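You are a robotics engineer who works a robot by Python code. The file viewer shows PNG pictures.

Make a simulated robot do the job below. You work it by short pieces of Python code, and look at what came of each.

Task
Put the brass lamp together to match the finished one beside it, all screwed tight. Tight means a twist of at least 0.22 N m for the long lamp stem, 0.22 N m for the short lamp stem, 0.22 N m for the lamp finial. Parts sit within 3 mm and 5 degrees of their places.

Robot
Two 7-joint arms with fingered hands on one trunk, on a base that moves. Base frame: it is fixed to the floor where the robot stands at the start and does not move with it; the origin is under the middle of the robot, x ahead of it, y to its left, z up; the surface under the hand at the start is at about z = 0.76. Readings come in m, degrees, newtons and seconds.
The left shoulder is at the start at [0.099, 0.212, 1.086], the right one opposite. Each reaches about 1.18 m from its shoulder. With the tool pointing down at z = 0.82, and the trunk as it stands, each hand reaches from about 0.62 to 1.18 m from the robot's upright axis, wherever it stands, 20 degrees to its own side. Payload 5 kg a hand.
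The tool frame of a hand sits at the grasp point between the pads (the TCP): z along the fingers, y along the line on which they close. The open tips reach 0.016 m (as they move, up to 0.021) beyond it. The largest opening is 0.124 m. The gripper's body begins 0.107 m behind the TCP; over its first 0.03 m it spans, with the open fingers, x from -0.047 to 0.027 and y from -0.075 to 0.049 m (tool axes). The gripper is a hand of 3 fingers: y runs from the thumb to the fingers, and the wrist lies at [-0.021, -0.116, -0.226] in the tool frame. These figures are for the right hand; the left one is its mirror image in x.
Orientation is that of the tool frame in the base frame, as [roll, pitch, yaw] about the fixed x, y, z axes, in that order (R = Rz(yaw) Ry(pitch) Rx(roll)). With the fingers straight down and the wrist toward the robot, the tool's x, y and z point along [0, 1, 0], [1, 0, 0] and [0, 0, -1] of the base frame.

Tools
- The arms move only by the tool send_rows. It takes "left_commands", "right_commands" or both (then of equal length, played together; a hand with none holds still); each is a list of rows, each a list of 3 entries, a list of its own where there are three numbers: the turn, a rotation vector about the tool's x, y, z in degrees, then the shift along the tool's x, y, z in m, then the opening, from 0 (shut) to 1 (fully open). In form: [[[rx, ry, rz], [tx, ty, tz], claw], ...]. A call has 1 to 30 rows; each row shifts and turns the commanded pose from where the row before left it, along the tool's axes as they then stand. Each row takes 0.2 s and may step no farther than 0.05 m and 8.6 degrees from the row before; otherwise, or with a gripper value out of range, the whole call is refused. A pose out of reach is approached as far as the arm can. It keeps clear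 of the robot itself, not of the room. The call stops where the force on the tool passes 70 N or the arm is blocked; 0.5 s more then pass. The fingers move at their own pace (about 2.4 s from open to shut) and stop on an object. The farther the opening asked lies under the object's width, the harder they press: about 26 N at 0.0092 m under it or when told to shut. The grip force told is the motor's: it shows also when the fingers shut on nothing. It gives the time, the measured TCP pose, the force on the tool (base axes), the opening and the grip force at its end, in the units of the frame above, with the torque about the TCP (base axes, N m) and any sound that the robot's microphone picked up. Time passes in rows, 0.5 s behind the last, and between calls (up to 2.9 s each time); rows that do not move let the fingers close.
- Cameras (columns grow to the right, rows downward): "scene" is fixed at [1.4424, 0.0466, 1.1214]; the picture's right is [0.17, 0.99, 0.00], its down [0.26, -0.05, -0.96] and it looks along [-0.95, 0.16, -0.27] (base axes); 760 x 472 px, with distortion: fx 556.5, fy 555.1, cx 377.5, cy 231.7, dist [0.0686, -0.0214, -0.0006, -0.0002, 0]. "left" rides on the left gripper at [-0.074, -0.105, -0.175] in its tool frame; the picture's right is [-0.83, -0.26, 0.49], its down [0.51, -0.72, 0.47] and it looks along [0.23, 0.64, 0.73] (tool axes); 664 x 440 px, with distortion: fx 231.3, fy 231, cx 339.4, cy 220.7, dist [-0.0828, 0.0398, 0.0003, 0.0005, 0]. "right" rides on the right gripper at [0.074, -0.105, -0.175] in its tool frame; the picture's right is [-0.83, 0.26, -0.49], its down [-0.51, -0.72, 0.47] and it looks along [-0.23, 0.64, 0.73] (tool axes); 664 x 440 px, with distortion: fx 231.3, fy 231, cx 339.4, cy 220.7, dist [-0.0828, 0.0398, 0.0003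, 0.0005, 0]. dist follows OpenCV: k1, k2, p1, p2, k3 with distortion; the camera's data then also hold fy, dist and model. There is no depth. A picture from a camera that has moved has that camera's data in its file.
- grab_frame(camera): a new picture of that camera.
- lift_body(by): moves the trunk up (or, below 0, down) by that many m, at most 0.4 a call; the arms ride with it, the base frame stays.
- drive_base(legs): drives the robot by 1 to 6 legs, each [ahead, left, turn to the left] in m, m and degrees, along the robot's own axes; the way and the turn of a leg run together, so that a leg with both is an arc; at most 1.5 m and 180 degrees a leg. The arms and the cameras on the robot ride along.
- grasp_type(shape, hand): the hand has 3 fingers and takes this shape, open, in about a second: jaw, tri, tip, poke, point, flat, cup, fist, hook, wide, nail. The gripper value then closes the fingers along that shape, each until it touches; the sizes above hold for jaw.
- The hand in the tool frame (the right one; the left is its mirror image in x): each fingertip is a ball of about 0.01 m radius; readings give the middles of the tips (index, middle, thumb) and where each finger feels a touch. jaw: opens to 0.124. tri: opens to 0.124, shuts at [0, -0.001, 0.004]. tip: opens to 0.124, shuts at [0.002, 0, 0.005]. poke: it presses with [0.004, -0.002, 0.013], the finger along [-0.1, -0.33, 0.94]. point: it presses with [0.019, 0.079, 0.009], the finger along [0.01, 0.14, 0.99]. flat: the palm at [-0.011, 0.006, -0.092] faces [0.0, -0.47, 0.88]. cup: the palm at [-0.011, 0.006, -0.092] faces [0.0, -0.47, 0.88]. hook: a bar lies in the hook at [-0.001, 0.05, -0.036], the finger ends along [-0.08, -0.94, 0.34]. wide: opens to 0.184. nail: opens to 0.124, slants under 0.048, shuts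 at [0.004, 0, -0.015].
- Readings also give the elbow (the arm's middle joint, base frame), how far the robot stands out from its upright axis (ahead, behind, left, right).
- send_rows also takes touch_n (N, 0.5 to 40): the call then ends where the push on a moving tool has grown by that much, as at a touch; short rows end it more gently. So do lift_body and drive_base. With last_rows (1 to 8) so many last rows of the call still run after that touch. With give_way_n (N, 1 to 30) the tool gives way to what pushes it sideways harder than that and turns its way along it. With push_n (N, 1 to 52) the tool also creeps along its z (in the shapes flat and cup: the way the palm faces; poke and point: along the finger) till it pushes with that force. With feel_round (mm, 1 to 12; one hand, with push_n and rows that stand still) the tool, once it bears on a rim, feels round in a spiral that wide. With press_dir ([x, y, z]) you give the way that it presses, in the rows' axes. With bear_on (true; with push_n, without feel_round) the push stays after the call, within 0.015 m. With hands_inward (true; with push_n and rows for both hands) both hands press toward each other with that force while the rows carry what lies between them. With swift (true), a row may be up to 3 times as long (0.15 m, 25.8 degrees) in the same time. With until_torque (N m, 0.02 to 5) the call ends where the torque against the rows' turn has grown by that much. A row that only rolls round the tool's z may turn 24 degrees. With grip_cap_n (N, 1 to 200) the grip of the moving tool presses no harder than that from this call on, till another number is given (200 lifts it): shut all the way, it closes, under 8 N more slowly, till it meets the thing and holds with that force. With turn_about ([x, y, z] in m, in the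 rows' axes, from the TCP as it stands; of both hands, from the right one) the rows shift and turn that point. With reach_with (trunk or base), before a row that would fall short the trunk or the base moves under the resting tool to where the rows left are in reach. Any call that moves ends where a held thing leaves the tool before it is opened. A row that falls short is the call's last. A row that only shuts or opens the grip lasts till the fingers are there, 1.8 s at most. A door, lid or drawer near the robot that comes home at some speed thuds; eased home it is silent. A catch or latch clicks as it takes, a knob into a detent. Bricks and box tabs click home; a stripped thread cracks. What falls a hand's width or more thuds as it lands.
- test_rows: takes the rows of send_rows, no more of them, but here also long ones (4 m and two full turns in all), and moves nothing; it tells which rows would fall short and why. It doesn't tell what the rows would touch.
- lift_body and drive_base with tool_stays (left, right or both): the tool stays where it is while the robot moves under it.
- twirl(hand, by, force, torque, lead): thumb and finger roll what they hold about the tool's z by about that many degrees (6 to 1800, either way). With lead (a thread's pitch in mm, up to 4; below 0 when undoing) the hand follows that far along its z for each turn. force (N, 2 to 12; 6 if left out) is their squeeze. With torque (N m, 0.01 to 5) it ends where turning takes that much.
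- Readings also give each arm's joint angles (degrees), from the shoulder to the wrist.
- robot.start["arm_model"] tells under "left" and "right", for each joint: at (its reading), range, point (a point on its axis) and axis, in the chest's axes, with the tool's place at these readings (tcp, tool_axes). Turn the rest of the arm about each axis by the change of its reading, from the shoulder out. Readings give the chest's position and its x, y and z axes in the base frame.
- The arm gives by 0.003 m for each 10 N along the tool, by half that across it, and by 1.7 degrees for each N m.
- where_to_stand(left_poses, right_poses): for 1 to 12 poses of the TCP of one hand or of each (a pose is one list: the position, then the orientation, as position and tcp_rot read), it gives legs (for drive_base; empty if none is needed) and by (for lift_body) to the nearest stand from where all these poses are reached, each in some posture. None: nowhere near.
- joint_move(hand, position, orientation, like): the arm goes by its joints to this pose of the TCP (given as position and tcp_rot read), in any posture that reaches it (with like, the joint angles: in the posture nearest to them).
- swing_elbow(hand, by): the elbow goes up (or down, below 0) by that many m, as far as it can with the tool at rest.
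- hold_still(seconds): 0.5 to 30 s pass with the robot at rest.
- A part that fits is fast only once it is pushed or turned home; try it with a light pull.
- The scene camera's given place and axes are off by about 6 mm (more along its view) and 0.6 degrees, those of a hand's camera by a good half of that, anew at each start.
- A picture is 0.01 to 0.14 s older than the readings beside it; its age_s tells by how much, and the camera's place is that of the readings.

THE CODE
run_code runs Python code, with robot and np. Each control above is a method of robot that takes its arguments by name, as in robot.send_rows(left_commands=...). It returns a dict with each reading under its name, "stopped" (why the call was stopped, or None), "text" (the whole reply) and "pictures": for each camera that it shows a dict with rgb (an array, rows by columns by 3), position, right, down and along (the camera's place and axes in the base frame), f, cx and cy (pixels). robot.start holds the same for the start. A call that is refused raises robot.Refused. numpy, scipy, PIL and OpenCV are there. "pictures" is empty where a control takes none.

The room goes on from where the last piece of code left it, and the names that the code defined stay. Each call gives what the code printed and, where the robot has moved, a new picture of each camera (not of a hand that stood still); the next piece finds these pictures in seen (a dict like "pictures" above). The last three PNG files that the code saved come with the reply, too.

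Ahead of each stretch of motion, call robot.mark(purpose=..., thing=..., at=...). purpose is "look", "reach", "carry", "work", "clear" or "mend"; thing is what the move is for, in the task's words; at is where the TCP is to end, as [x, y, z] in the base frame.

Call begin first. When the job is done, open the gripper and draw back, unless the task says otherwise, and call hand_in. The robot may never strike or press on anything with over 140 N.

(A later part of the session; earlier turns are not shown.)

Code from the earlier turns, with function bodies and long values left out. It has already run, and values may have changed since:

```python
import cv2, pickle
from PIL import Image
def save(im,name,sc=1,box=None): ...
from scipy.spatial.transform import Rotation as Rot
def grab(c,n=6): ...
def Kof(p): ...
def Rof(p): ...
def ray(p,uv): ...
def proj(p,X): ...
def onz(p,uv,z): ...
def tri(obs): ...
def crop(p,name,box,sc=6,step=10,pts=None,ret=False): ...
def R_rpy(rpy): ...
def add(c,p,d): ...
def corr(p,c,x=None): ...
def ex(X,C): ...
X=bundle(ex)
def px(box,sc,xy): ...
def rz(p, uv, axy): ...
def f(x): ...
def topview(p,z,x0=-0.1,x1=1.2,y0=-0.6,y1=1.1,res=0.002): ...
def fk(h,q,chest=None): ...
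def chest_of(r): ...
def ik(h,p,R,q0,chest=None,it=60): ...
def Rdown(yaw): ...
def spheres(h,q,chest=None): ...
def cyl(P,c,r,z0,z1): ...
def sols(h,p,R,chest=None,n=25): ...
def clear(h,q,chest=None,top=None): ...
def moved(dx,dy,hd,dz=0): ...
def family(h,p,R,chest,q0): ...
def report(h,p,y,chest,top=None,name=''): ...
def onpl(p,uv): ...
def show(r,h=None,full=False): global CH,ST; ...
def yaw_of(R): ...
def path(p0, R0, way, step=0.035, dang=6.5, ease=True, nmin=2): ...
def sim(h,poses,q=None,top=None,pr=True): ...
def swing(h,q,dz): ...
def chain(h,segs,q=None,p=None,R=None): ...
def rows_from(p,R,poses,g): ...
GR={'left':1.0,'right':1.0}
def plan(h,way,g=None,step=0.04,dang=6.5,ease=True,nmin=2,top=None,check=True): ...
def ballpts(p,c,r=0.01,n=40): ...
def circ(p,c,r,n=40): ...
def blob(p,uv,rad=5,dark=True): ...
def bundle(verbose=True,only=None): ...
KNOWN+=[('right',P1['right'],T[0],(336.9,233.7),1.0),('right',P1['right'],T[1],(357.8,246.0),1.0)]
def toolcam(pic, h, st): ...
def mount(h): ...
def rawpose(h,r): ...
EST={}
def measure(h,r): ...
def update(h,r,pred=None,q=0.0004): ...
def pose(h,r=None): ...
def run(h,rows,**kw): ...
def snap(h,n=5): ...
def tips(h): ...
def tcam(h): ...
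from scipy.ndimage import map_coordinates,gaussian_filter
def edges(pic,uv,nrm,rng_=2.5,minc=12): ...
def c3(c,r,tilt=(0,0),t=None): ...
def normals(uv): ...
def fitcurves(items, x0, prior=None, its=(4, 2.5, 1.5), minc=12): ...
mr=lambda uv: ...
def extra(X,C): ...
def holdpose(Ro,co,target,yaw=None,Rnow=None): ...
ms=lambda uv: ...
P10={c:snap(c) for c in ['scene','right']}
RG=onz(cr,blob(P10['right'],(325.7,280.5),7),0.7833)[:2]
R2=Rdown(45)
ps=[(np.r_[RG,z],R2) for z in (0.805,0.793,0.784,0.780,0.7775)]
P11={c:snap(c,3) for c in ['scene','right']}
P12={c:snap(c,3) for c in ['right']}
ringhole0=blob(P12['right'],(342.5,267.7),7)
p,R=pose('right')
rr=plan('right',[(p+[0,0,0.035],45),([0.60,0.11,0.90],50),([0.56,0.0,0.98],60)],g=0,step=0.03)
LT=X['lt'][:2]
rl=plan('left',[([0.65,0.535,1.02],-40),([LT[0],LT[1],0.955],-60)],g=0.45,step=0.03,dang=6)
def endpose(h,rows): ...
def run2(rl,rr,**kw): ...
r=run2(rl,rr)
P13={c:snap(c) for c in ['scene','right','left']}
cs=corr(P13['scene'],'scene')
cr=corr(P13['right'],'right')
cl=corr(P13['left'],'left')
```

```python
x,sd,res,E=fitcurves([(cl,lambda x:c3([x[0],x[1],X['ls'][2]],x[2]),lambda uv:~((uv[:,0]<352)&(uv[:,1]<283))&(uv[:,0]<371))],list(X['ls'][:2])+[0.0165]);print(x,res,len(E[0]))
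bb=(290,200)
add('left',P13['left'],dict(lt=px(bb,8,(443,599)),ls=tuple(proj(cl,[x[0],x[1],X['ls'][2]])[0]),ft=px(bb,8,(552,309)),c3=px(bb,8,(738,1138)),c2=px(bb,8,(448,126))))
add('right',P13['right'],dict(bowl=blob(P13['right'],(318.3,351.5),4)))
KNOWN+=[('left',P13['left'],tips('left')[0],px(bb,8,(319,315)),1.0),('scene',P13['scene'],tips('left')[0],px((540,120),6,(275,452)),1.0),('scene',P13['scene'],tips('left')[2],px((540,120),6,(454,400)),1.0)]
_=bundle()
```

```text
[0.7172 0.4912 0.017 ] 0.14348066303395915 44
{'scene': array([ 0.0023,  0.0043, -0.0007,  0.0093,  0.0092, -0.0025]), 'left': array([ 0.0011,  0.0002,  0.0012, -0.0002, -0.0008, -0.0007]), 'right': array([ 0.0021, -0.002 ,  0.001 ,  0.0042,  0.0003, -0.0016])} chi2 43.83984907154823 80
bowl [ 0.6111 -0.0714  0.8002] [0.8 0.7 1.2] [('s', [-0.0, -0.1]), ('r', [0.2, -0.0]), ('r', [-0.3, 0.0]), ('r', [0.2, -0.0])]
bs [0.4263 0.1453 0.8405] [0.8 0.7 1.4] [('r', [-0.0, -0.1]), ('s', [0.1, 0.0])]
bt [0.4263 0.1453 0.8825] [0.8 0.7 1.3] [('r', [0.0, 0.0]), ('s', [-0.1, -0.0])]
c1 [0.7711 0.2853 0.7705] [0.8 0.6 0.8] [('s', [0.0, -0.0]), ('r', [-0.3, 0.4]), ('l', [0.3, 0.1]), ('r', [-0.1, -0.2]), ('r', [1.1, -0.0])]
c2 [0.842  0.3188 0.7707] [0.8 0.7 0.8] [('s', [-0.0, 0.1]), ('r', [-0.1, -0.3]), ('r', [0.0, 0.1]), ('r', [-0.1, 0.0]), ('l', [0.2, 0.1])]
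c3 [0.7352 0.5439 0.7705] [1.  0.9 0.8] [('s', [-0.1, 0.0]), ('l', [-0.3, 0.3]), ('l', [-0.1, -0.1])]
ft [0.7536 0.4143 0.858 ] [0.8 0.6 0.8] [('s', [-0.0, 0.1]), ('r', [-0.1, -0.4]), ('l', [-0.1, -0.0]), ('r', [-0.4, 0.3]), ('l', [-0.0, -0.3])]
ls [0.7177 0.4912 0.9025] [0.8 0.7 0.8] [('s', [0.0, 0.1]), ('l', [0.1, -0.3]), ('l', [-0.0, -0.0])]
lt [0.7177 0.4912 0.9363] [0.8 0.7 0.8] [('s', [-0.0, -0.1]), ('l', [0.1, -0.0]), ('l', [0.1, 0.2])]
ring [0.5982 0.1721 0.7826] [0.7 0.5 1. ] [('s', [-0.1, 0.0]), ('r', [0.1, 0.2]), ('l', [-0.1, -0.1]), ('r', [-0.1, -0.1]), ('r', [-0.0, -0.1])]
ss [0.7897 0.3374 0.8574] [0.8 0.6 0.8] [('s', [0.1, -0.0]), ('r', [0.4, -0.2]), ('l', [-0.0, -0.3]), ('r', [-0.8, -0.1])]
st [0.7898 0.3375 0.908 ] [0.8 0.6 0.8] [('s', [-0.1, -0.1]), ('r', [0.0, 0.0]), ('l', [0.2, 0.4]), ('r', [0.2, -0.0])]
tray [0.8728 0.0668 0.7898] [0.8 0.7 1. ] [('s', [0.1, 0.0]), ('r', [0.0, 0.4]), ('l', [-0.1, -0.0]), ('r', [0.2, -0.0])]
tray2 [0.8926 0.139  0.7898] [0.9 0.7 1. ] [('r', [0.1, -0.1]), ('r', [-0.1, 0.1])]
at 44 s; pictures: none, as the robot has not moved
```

```python
p,R=pose('left');R2=Rdown(-60)
tg=np.r_[X['ls'][:2],0.9035]-R2@[-0.0004,-0.0007,0]
ps=[(tg+[0,0,dz],R2) for dz in (0.042,0.028,0.014,0.005,0)]
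r=run('left',rows_from(p,R,ps,0.42),touch_n=4);print(r['left_fingertips'])
P14={c:snap(c,3) for c in ['scene','left']}
cs=corr(P14['scene'],'scene');cl=corr(P14['left'],'left')
x,sd,res,E=fitcurves([(cl,lambda x:c3([x[0],x[1],X['ls'][2]],x[2]),lambda uv:(uv[:,0]>330)&(uv[:,1]<284))],list(X['ls'][:2])+[0.017]);p,R=pose('left');print(x,res,len(E[0]),R.T@(np.r_[x[:2],X['ls'][2]]-p))
crop(cl,'a.png',(290,210,410,340),8,pts=np.vstack([circ(cl,X['lt'],.004,12),circ(cl,X['ls'],.0168,30)]+[ballpts(cl,tips('left')[0])]))
crop(cs,'b.png',(550,160,650,260),10,pts=np.vstack([ballpts(cs,t) for t in tips('left')]))
```

```text
t 46.4 stopped None
left [0.7202, 0.4899, 0.9054] [-179.9, 0.0, 30.0] F [0.7, -0.3, 0.0] T [0.03, 0.0, -0.03] gap 0.0508 grip 0.1 
   q [61.7, 47.0, -16.9, 71.6, 80.9, -85.6, -59.7] elbow [0.2489, 0.5545, 1.0471] {'model': (0.112, 'fing'), 'table': (0.205, 'upper'), 'card': (0.627, 'fing')}
  * right_touch : [[0.0087, 0.0255, 0.0052], [-0.008, 0.0254, 0.0046], [0.0009, -0.0253, 0.0041]]
  * left joints allow a turn about the tool's z of : [120.0, -270.0]
   est [0.719  0.4904 0.904 ] [-179.97   -0.03   30.  ] aim [0.7184 0.4908 0.9035]
[[0.0, 0.0352, 0.0049], [0.0134, -0.0033, -0.0576], [0.0003, -0.0366, 0.0033]]
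[0.717  0.4922 0.0168] 0.10101080827442811 22 [-0.0008 -0.0026  0.0015]
at 46 s; pictures: scene, left, a.png, b.png
```

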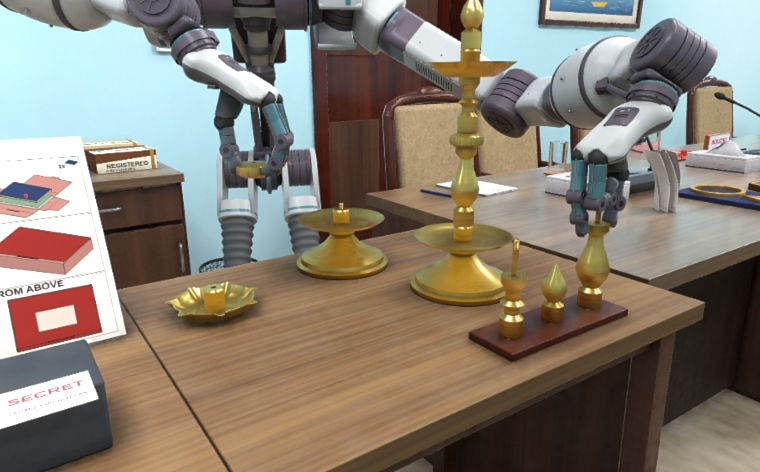

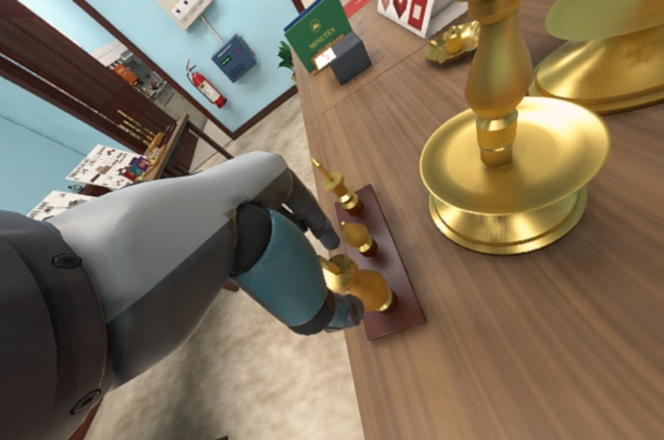

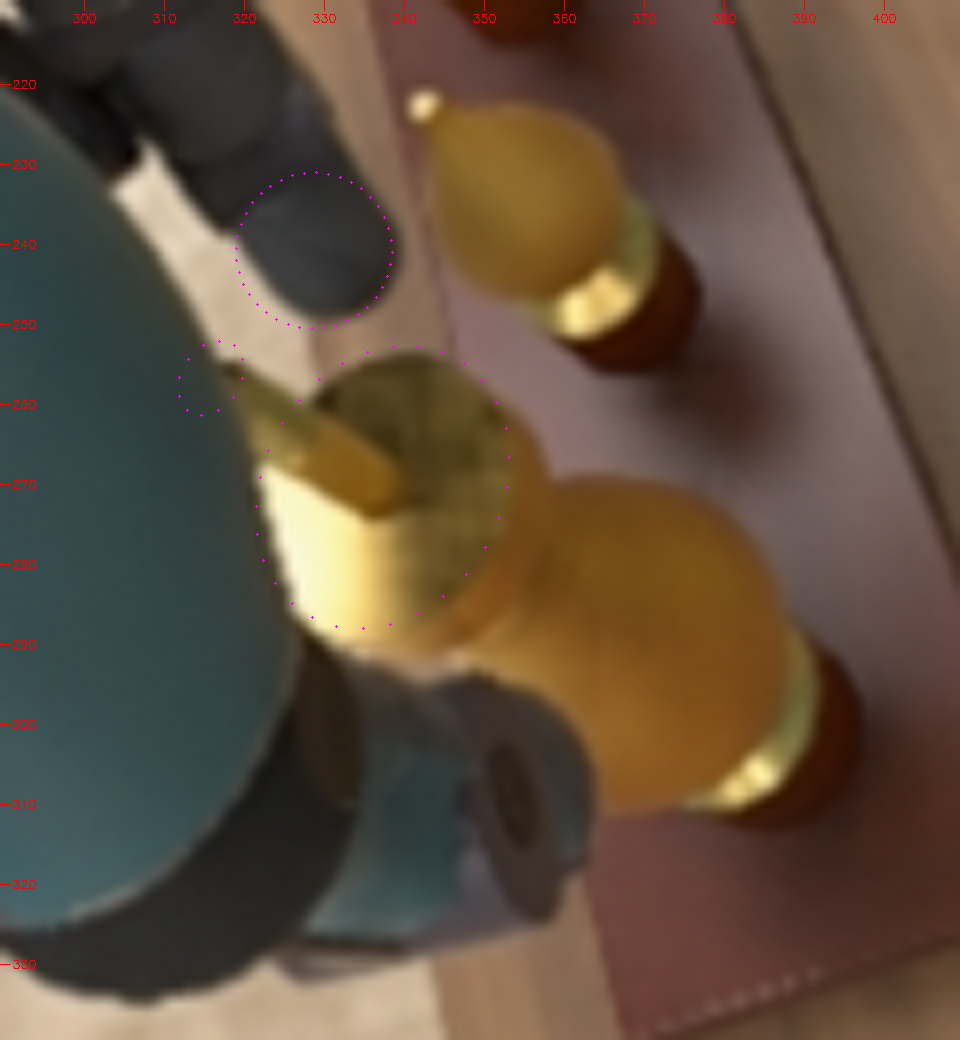

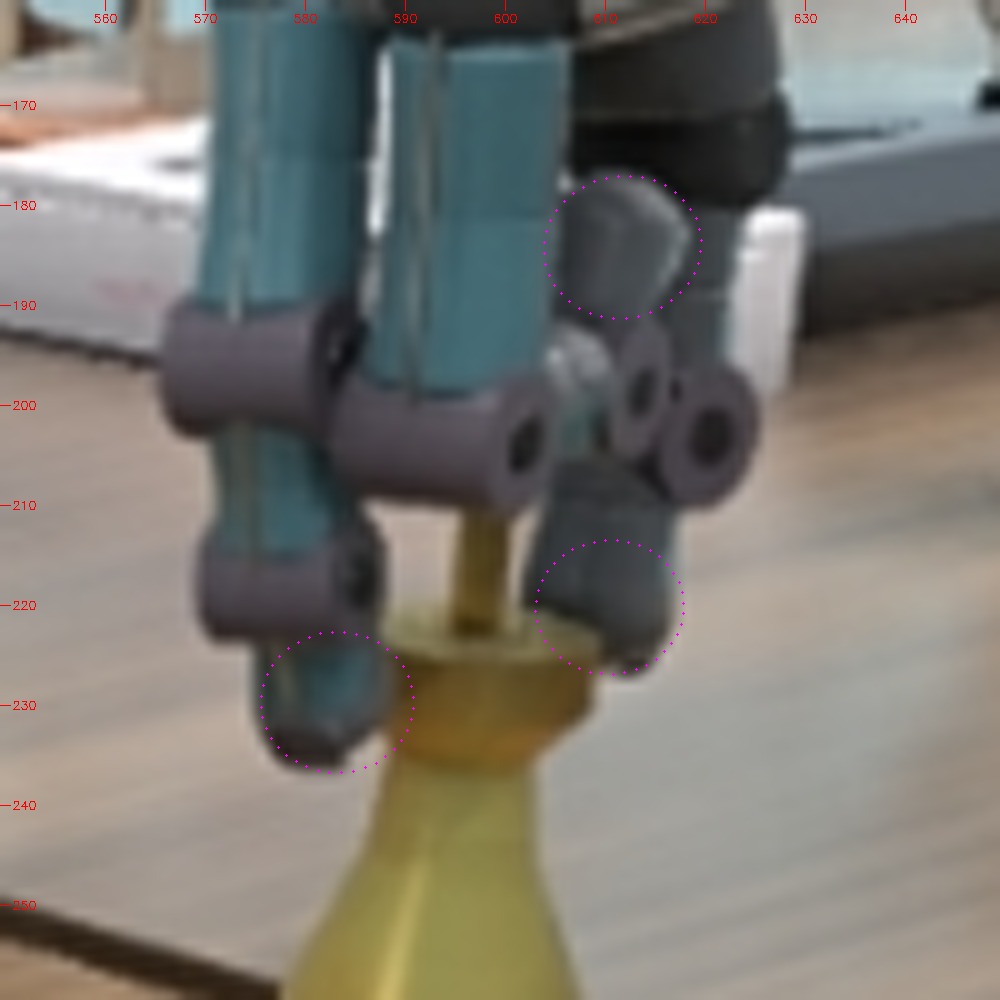

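```python
r=run('left',[[[0,0,0],[-0.0006,-0.0014,0.0014],0.36],[[0,0,0],[0,0,0],0.0]],grip_cap_n=22);print(r['left_fingertips'])
P15={c:snap(c,3) for c in ['scene','left']}
cs=corr(P15['scene'],'scene');cl=corr(P15['left'],'left')
crop(cl,'a.png',(290,210,410,340),8,pts=np.vstack([circ(cl,X['ls'],.0168,30)]))
crop(cs,'b.png',(550,160,650,320),8)
```

```text
t 47.6 stopped None
left [0.7184, 0.49, 0.9029] [180.0, -0.1, 30.0] F [0.6, 0.1, 1.3] T [-0.06, -0.04, -0.03] gap 0.0327 grip 22.0 
   q [61.4, 47.0, -16.8, 71.5, 80.9, -85.5, -59.9] elbow [0.2468, 0.555, 1.0431] {'model': (0.109, 'fing'), 'table': (0.204, 'upper'), 'card': (0.627, 'fing')}
  * left_touch : [[0.0003, 0.0168, 0.005], None, [0.0004, -0.0156, 0.0031]]
  * right_touch : [[0.009, 0.0267, 0.0046], [-0.0083, 0.0247, 0.0045], [0.0014, -0.025, 0.0039]]
  * left joints allow a turn about the tool's z of : [120.0, -270.0]
   est [0.7179 0.4909 0.9027] [-179.98   -0.05   30.01] aim [0.7178 0.4913 0.9026]
[[-0.002, 0.0229, 0.0036], [0.0134, -0.0053, -0.0665], [-0.001, -0.0236, 0.0031]]
at 48 s; pictures: scene, left, a.png, b.png
```

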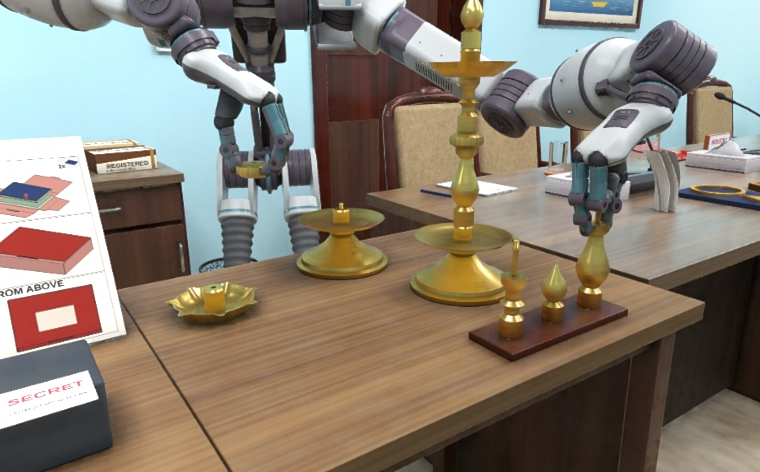

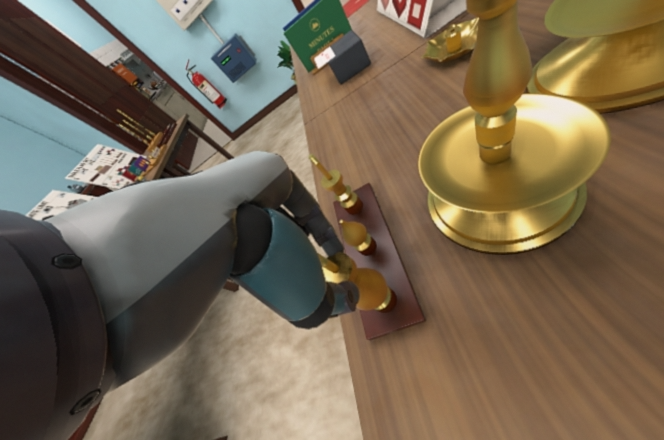

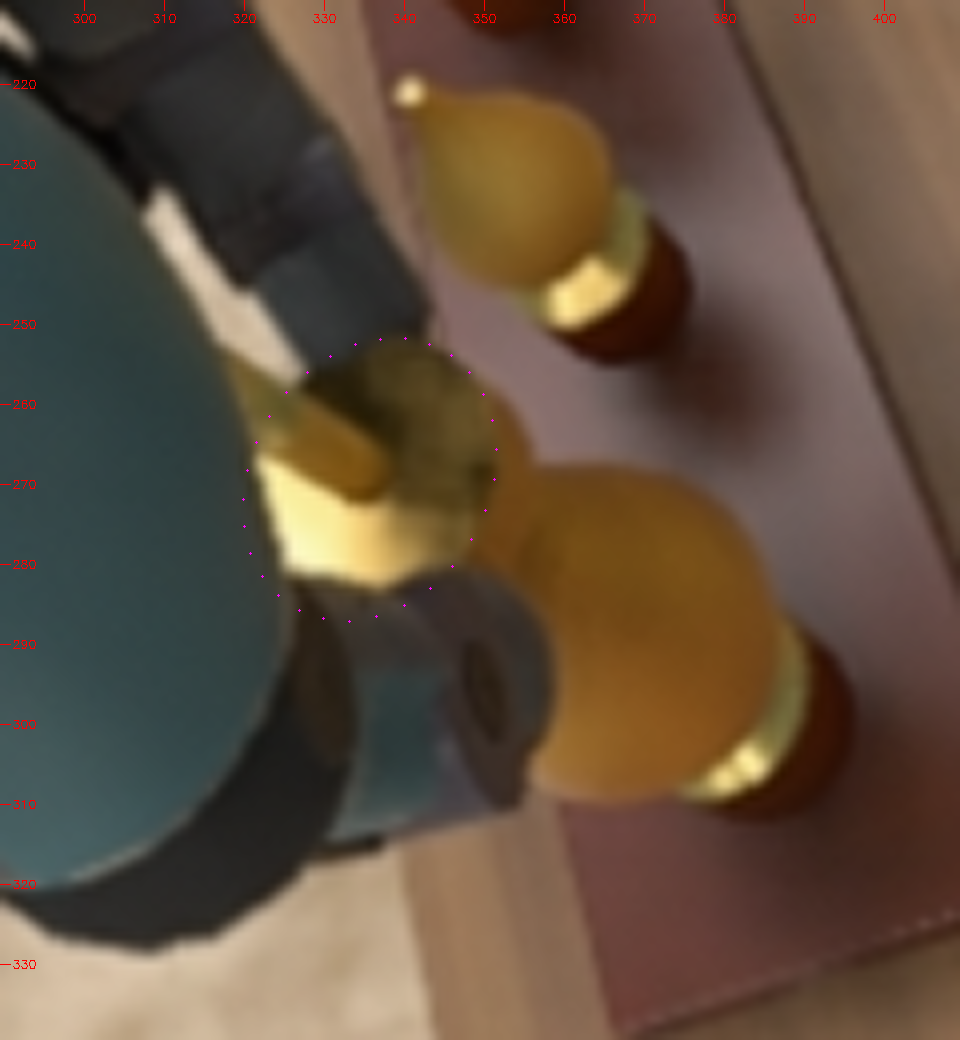

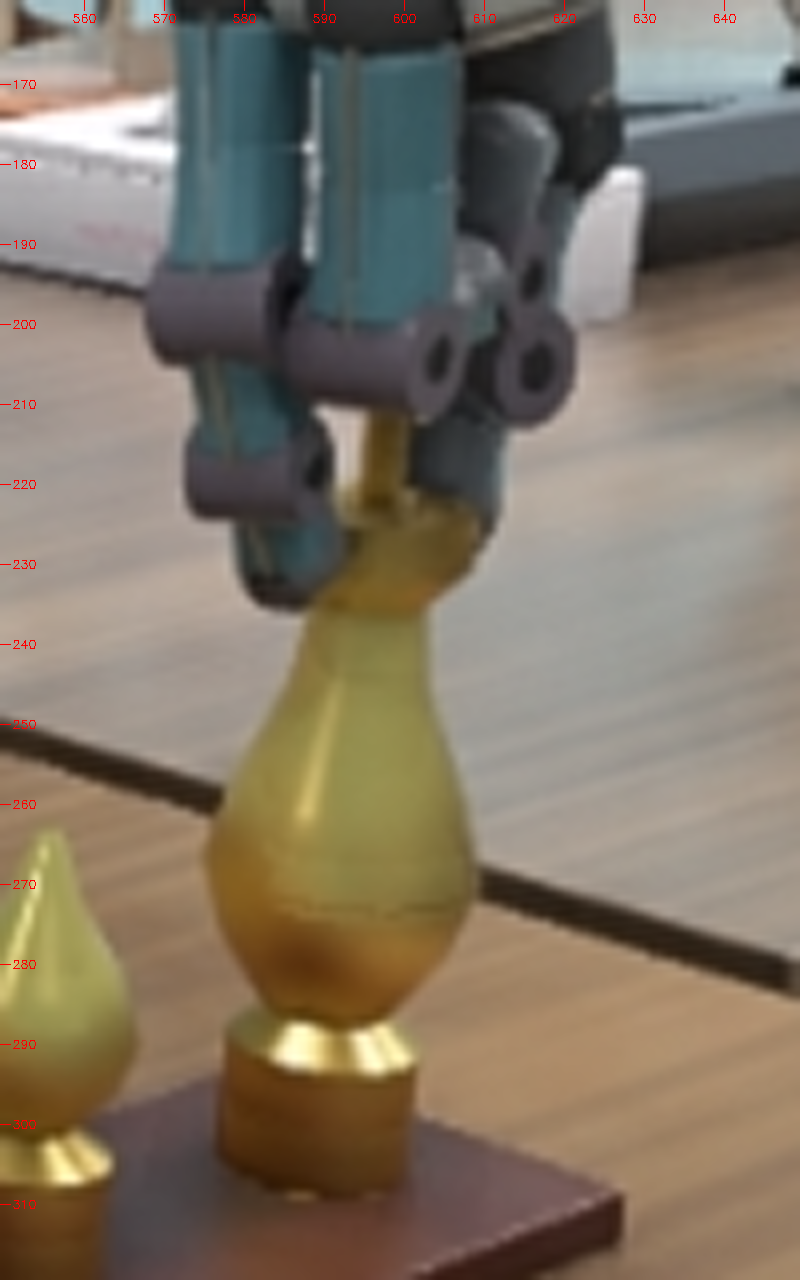

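```python
robot.mark(purpose='carry',thing='long lamp stem',at=[0.426,0.145,1.012])
p,R=pose('left');pgL=(p,R)
ps=[(p+[0,0,dz],R) for dz in (0.003,0.009,0.018,0.03,0.042,0.05)]
r=run('left',rows_from(p,R,ps,0));print(r['left_fingertips'])
P16={c:snap(c,3) for c in ['scene','left']}
cs=corr(P16['scene'],'scene');cl=corr(P16['left'],'left')
crop(cl,'a.png',(290,210,410,340),8)
crop(cs,'b.png',(550,160,650,320),8)
```

```text
t 49.3 stopped None
left [0.7176, 0.4899, 0.9492] [-179.9, 0.0, 30.2] F [0.1, -0.5, -5.1] T [-0.02, -0.02, 0.01] gap 0.0302 grip 22.3 
   q [64.0, 48.0, -16.5, 73.6, 81.5, -88.6, -56.8] elbow [0.252, 0.5614, 1.0598] {'model': (0.11, 'hand'), 'table': (0.22, 'upper'), 'card': (0.641, 'fing')}
  * left_touch : [[-0.0001, 0.0168, 0.0037], None, [0.0005, -0.0167, 0.0029]]
  * right_touch : [[0.009, 0.0264, 0.005], [-0.0097, 0.0255, 0.005], [0.0007, -0.025, 0.0046]]
  * left joints allow a turn about the tool's z of : [120.0, -140.0]
   est [0.7182 0.4907 0.9493] [-179.93    0.03   30.13] aim [0.7179 0.4909 0.9527]
[[-0.002, 0.0229, 0.0036], [0.0129, -0.0028, -0.0707], [-0.001, -0.0236, 0.0031]]
at 49 s; pictures: scene, left, a.png, b.png
```

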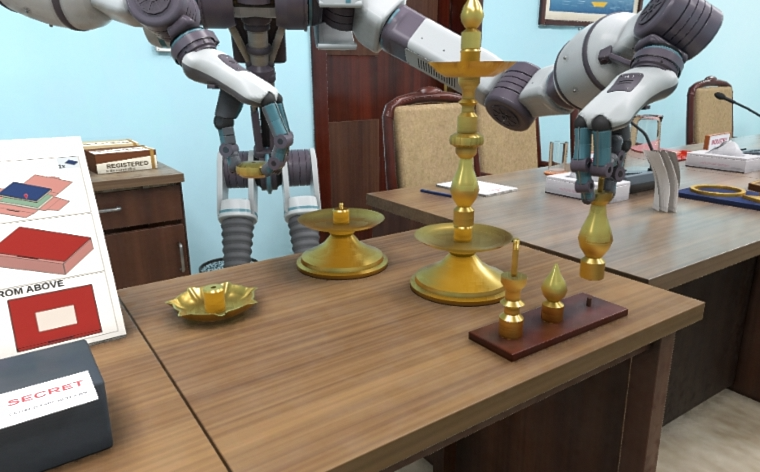

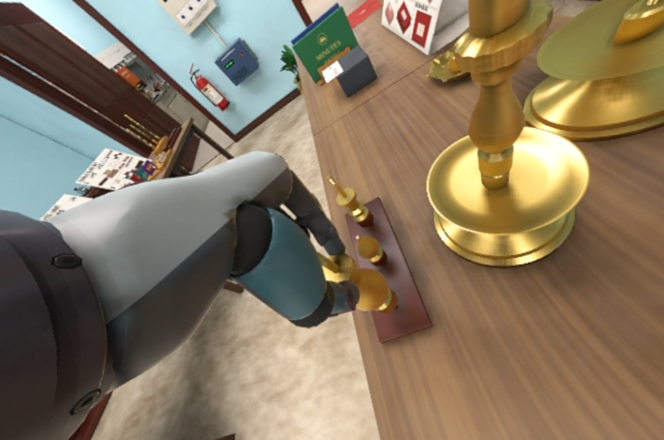

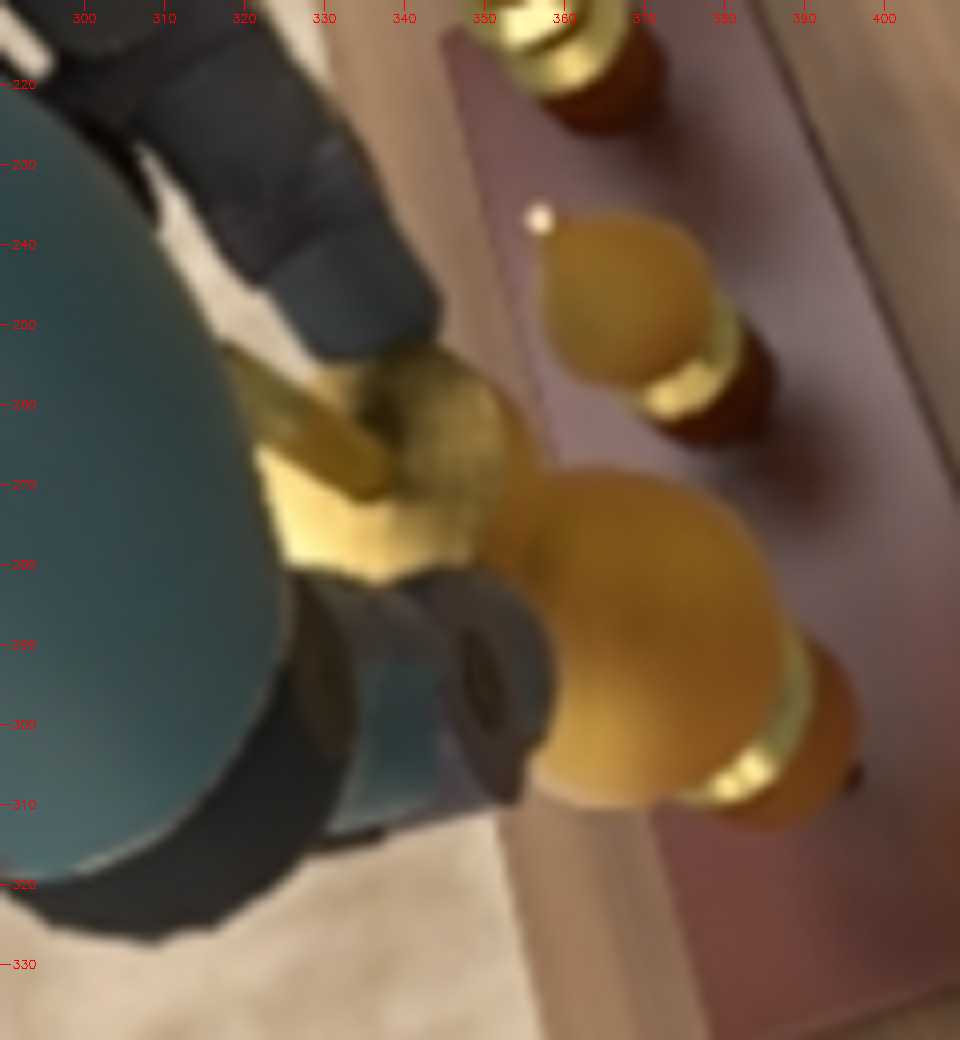

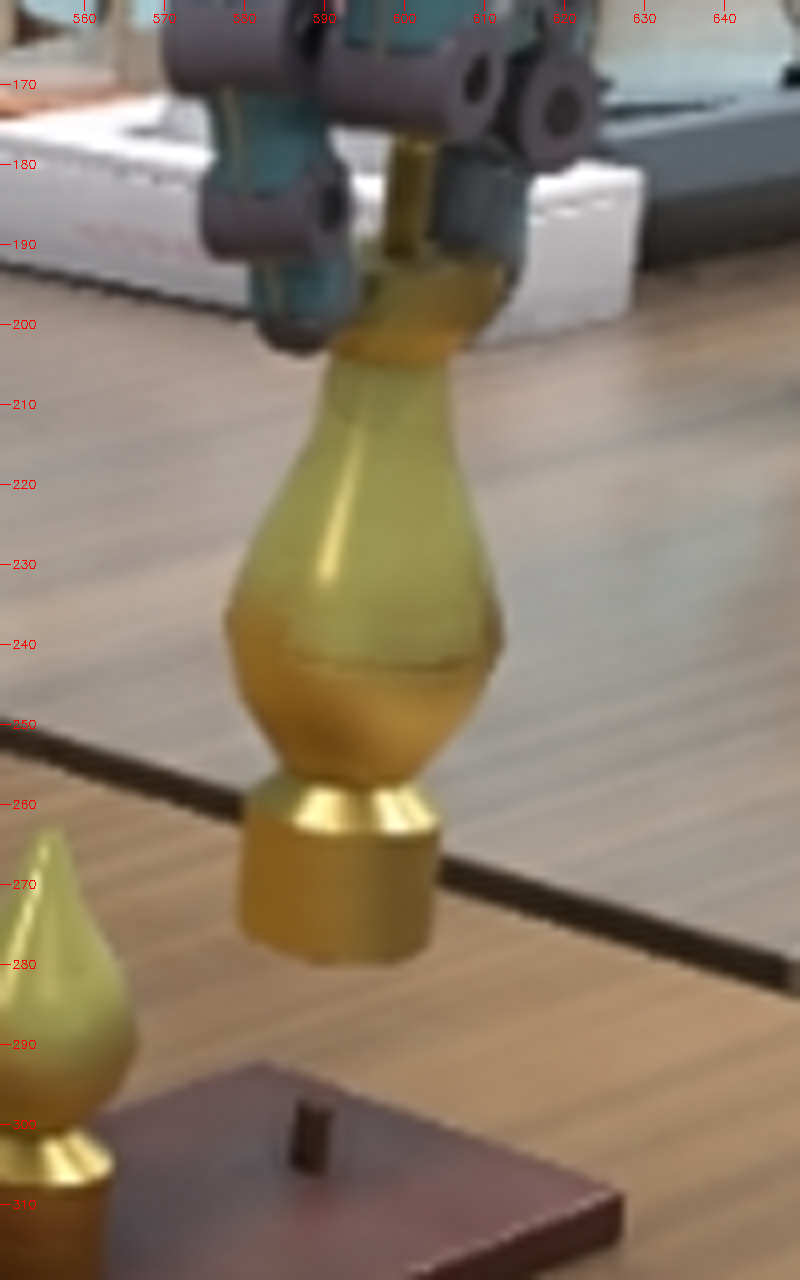

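```python
B=X['bt'][:2].copy()
p,R=pose('left')
rows=plan('left',[([.66,.535,1.0],-58),([.52,.53,1.035],-56),([.40,.43,1.045],-60),([.385,.28,1.045],-66),([B[0]-0.004,B[1]+0.015,1.04],-66),([B[0],B[1],1.024],-66)],g=0,step=0.033)
q=np.array(ST['left_joint angles'],float)
for y in(-50,-66,-90,-110):
    qq,ok=ik('left',np.r_[B,1.0],Rdown(y),sim('left',path(p,R,[(np.array([.4,.43,1.045]),Rdown(-60)),(np.r_[B,1.02],Rdown(-66))]),pr=False));print(y,ok,qq.round(),clear('left',qq))
```

```text
left bad 0 q [ 52.  53. -25. 139.  77. -83.  -3.] elbow [0.19 0.59 1.04] margin (3, 4) {'model': (0.07, 'fing'), 'table': (0.2, 'upper'), 'card': (0.336, 'fing')}
23 rows; every row is in reach
-50 True [ 49.  55. -27. 143.  64. -81.  13.] {'model': (0.107, 'hand'), 'table': (0.198, 'upper'), 'card': (0.338, 'fing')}
-66 True [ 50.  54. -27. 139.  75. -79.  -5.] {'model': (0.092, 'hand'), 'table': (0.2, 'upper'), 'card': (0.334, 'fing')}
-90 True [ 55.  52. -30. 132.  90. -84. -29.] {'model': (0.056, 'fore'), 'table': (0.202, 'upper'), 'card': (0.337, 'fing')}
-110 True [ 60.  49. -34. 127.  98. -92. -46.] {'model': (0.032, 'fore'), 'table': (0.2, 'upper'), 'card': (0.345, 'fing')}
at 49 s; pictures: scene
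```

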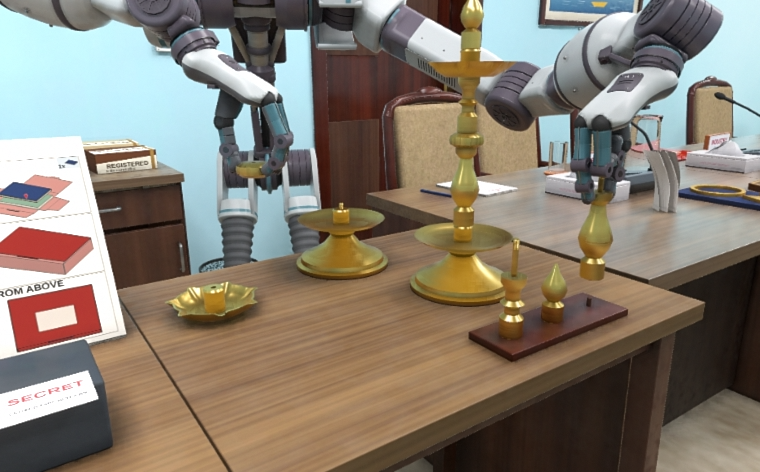

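```python
r=run('left',rows);print(r['left_fingertips'])
update('right',r,pose('right'),q=0.0003)
P17={c:snap(c) for c in ['scene','left','right']}
cs=corr(P17['scene'],'scene');cl=corr(P17['left'],'left');cr=corr(P17['right'],'right')
p,R=pose('left');bot=p+R@[0,-0.0005,0.1325]
def ov(c): return np.vstack([circ(c,bot,.0163,30),circ(c,X['bt'],.004,12),circ(c,[B[0],B[1],0.870],.0135,24)])
crop(cl,'a.png',(320,230,440,350),8,pts=ov(cl))
crop(cs,'b.png',(300,100,390,230),9,pts=ov(cs))
crop(cr,'c.png',(130,40,250,220),7,pts=ov(cr))
```

```text
t 54.3 stopped None
left [0.4247, 0.1498, 1.0254] [-180.0, -0.2, 24.0] F [0.2, -0.2, -5.9] T [-0.04, 0.0, 0.01] gap 0.0303 grip 22.3 
   q [49.8, 50.8, -20.9, 139.0, 76.7, -85.8, -4.7] elbow [0.1839, 0.5774, 1.0215] {'model': (0.099, 'hand'), 'table': (0.181, 'upper'), 'card': (0.34, 'fing')}
  * left_touch : [[-0.0006, 0.0173, 0.0038], None, [-0.001, -0.0162, 0.0029]]
  * right_touch : [[0.0096, 0.0268, 0.0052], [-0.0094, 0.0257, 0.005], [0.0008, -0.0246, 0.0023]]
  * left joints allow a turn about the tool's z of : [200.0, -10.0]
   est [0.4258 0.1496 1.0262] [179.95  -0.18  24.  ] aim [0.4263 0.1453 1.024 ]
[[-0.002, 0.0229, 0.0036], [0.0129, -0.0028, -0.0707], [-0.001, -0.0236, 0.0031]]
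at 54 s; pictures: scene, left, a.png, b.png, c.png
```

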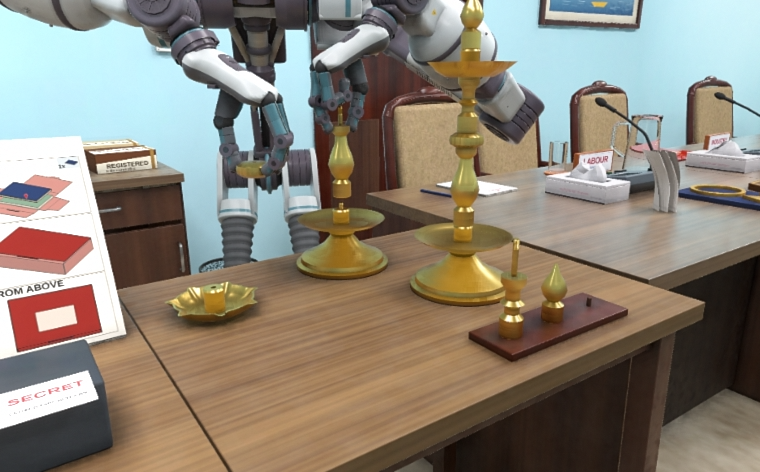

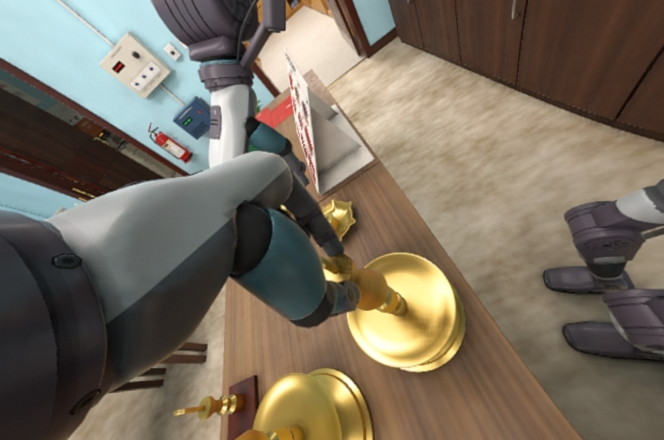

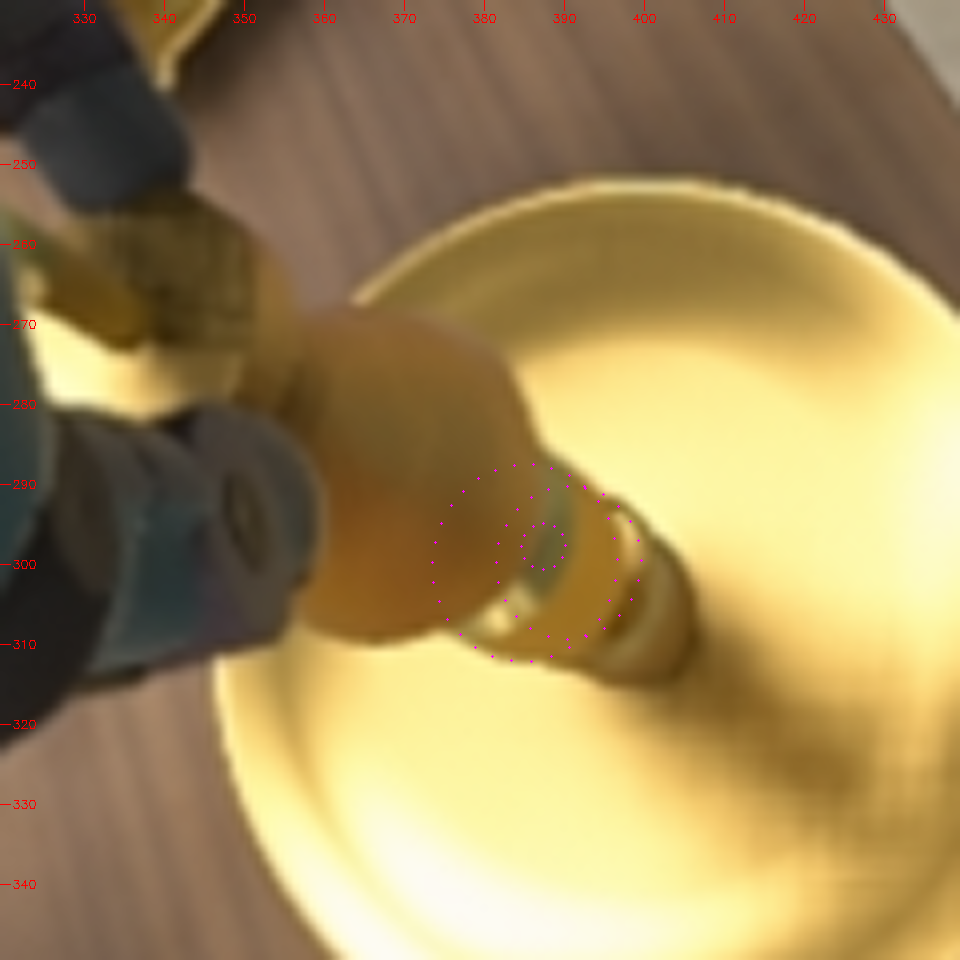

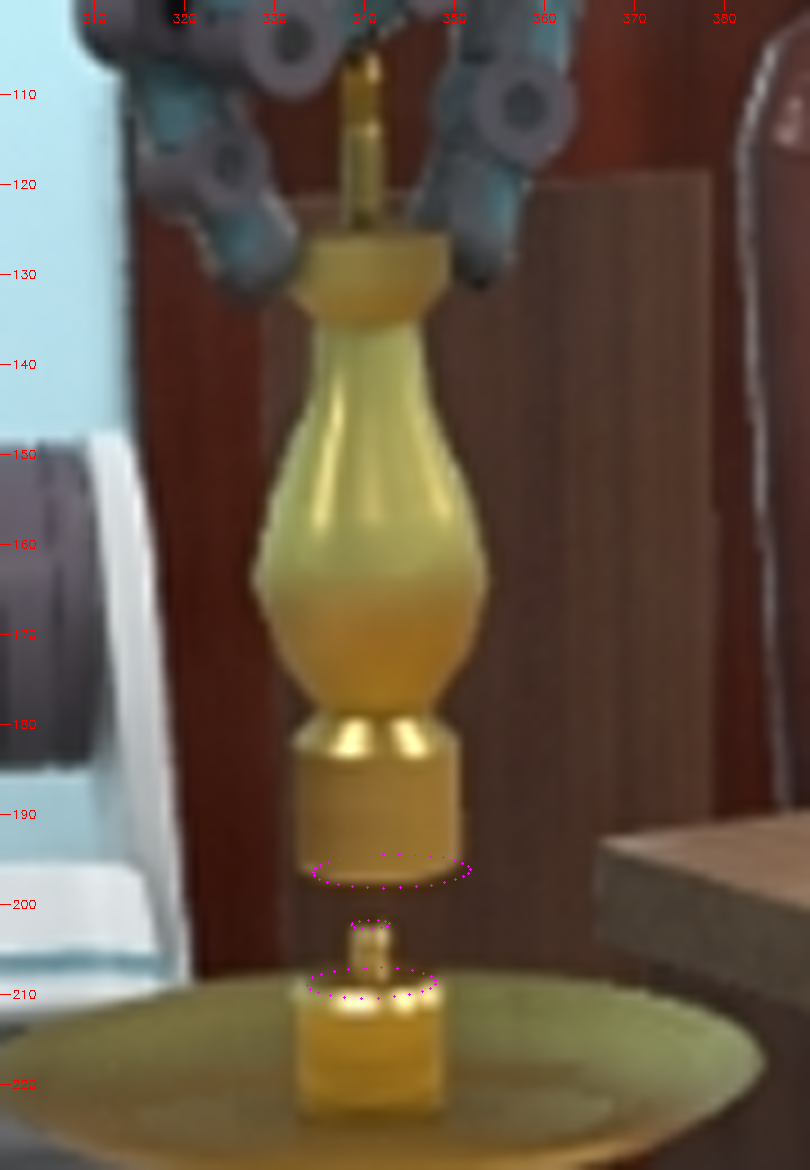

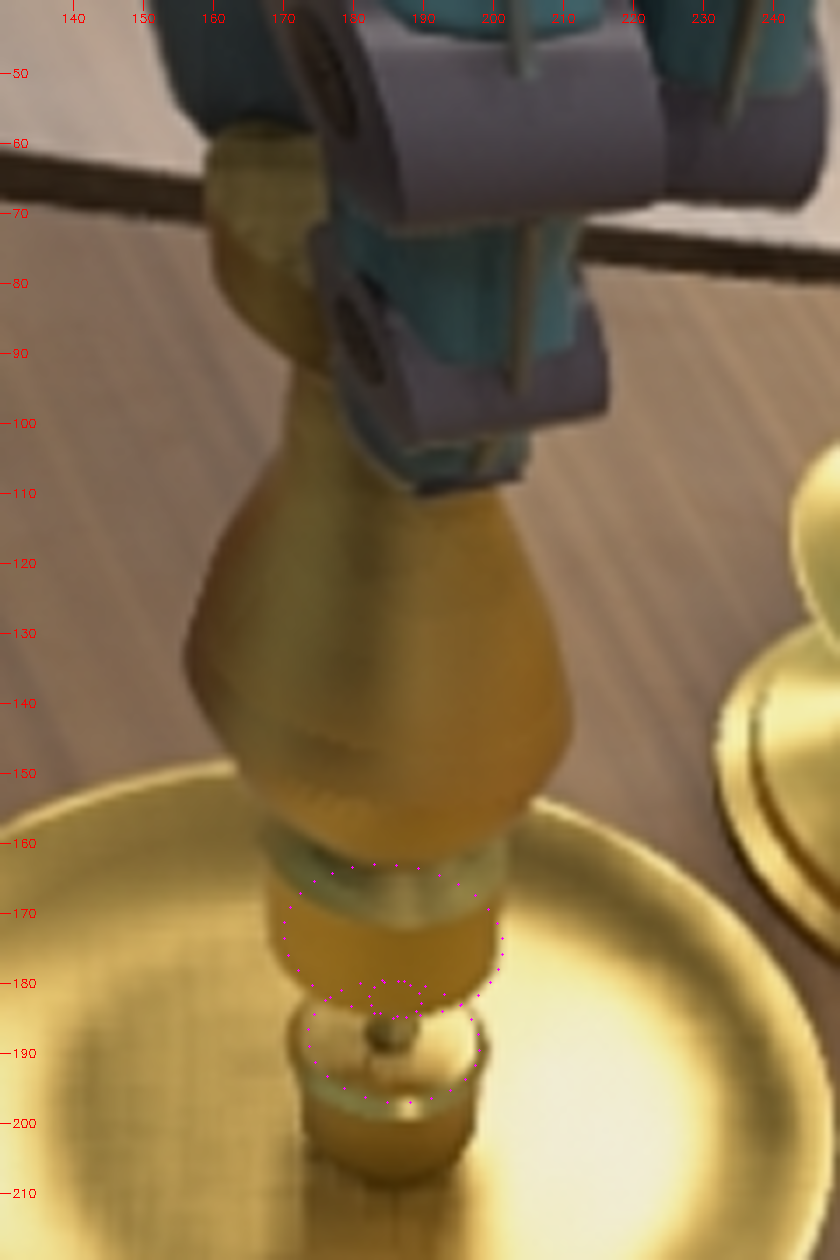

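```python
def rectify(cam,axy,z0,z1,half=0.035,res=0.0002):
    d=np.array(axy[:2])-cam['position'][:2];d/=np.linalg.norm(d);n=np.array([d[1],-d[0],0])
    s=np.arange(-half,half+1e-9,res);z=np.arange(z1,z0,-res)
    G=np.r_[axy[:2],0]+s[None,:,None]*n+z[:,None,None]*np.array([0,0,1.])
    uv=proj(cam,G.reshape(-1,3)).reshape(len(z),len(s),2).astype(np.float32)
    return cv2.remap(cam['rgb'],uv[...,0],uv[...,1],cv2.INTER_CUBIC),s,z,n
def centres(cam,axy,bands,name=None,z0=None,z1=None,win=0.004):
    z0=z0 or min(b[0] for b in bands)-0.015;z1=z1 or max(b[1] for b in bands)+0.015
    im,s,z,n=rectify(cam,axy,z0,z1);f=gaussian_filter(im.astype(float),(1,2,0));g=np.sqrt((np.gradient(f,axis=1)**2).sum(2));out=[];v=im.copy()
    for za,zb,rad in bands:
        cs_=[];rs=[]
        for i in np.where((z>=za)&(z<=zb))[0][::3]:
            e=[]
            for sg in(-1,1):
                m=np.where(np.abs(s-sg*rad)<win)[0];k=m[g[i,m].argmax()];w=np.clip(g[i]-0.6*g[i,k],0,None)*(np.abs(s-s[k])<0.002);e.append(w@s/w.sum())
                v[i,int(round((e[-1]-s[0])/0.0002))]=(255,0,255)
            cs_.append(np.mean(e));rs.append((e[1]-e[0])/2)
        out.append(((za+zb)/2,np.median(cs_),np.median(rs),np.std(cs_)))
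    v[::6,len(s)//2]=(255,0,0)
    for zz in np.arange(np.ceil(z0*100)/100,z1,.01):
        i=int(round((z1-zz)/0.0002));cv2.line(v,(0,i),(10,i),(255,0,0),1);cv2.putText(v,'%.2f'%zz,(12,i+4),0,.4,(255,0,0),1)
    print(name,'n',n[:2].round(2),' '.join('| z%.3f c%+.2f r%.1f sd%.2f'%(a,b*1e3,c*1e3,d*1e3) for a,b,c,d in out))
    return v,out,n
v1,o1,n1=centres(cs,B,[(0.85,0.864,.0155),(0.873,0.88,.004),(0.898,0.914,.0165),(0.945,0.96,.022),(1.03,1.045,.004)],'scene',0.835,1.06,win=0.0035)
v2,o2,n2=centres(cr,B,[(0.85,0.862,.0155),(0.866,0.872,.0157),(0.898,0.912,.0165),(0.945,0.96,.023)],'right',0.835,1.06,win=0.003)
v3,o3,n3=centres(cl,B,[(0.845,0.858,.0155),(0.898,0.91,.0165),(0.945,0.96,.023)],'left',0.835,1.06,win=0.0035)
Image.fromarray(np.hstack([v1,v2,v3])).save('a.png')
```

```text
scene n [0.09 1.  ] | z0.857 c-0.68 r15.2 sd0.06 | z0.877 c-0.29 r3.9 sd0.11 | z0.906 c+2.20 r16.9 sd0.05 | z0.952 c+1.91 r23.2 sd0.22 | z1.038 c+2.15 r4.2 sd0.14
right n [0.99 0.1 ] | z0.856 c-0.98 r15.0 sd0.08 | z0.869 c-1.84 r14.9 sd0.04 | z0.905 c-1.22 r16.5 sd0.36 | z0.952 c-0.41 r23.4 sd0.09
left n [-0.53 -0.85] | z0.851 c-1.75 r16.5 sd0.04 | z0.904 c-3.43 r17.4 sd1.79 | z0.952 c-2.61 r21.4 sd1.56
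at 54 s; pictures: a.png
```

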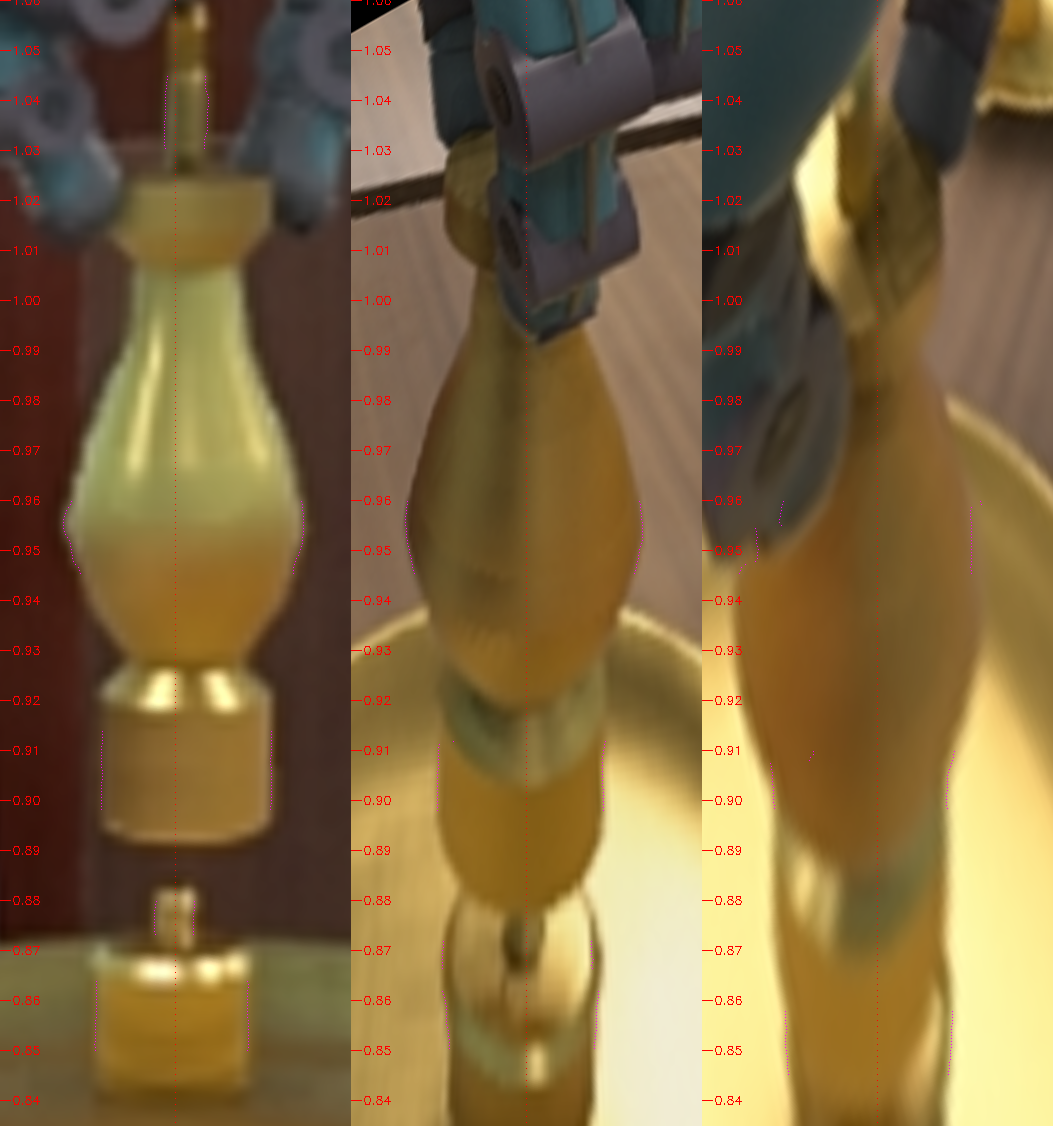

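```python
p,R=pose('left');cL=np.array([0,-0.0005,0.1325]);bot=p+R@cL
R2=Rot.from_rotvec([0,-np.radians(0.5),0]).as_matrix()@R
b2=bot+[0.00065,-0.00246,0]
ps=[(b2+[0,0,-dz]-R2@cL,R2) for dz in (0.002,0.005,0.008,0.010,0.012,0.014,0.016,0.018,0.020,0.022)]
r=run('left',rows_from(p,R,ps,0),touch_n=4)
def look(z0=0.835,z1=1.06,cams=('scene','right'),bands=None,name='a.png'):
    global PL
    PL={c:snap(c) for c in cams};vs=[]
    for c in cams:
        v,o,n=centres(corr(PL[c],c),B,bands[c],c,z0,z1,win=0.0033);vs.append(v)
    Image.fromarray(np.hstack(vs)).save(name)
look(bands={'scene':[(0.85,0.864,.0155),(0.886,0.902,.0165),(0.935,0.948,.022),(1.02,1.03,.004)],'right':[(0.85,0.862,.0155),(0.885,0.9,.0165),(0.935,0.95,.023)]})
```

```text
t 56.2 stopped stopped in row 7 (left hand): the force on the tool changed by as much as was asked; the commanded pose now lies on the row's line, as far along as the tool got
left [0.4246, 0.146, 1.0131] [179.7, -0.6, 24.0] F [-0.9, -0.2, -4.9] T [0.02, 0.04, -0.01] gap 0.0303 grip 22.2 
   q [48.1, 50.8, -21.4, 139.4, 74.8, -84.4, -5.3] elbow [0.1749, 0.572, 1.0175] {'model': (0.098, 'hand'), 'table': (0.176, 'upper'), 'card': (0.336, 'fing')}
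  * left_touch : [[0.0002, 0.0169, 0.0041], None, [-0.0011, -0.0164, 0.0027]]
  * right_touch : [[0.0086, 0.0257, 0.0047], [-0.009, 0.025, 0.0053], [0.0009, -0.0254, 0.0028]]
  * left joints allow a turn about the tool's z of : [200.0, -10.0]
  * stopped in row 7 (left hand) : the force on the tool changed by as much as was asked; the commanded pose now lies on the row's line, as far along as the tool got
   est [0.4248 0.1461 1.0138] [179.64  -0.58  23.94] aim [0.4253 0.1472 1.0042]
scene n [0.09 1.  ] | z0.857 c-0.64 r15.2 sd0.07 | z0.894 c-1.69 r17.0 sd0.09 | z0.942 c-1.28 r23.4 sd0.09 | z1.025 c+0.60 r2.2 sd1.27
right n [0.99 0.1 ] | z0.856 c-1.37 r14.8 sd0.14 | z0.893 c-2.41 r16.9 sd0.07 | z0.943 c-1.85 r23.6 sd0.05
at 56 s; pictures: scene, left, a.png
```

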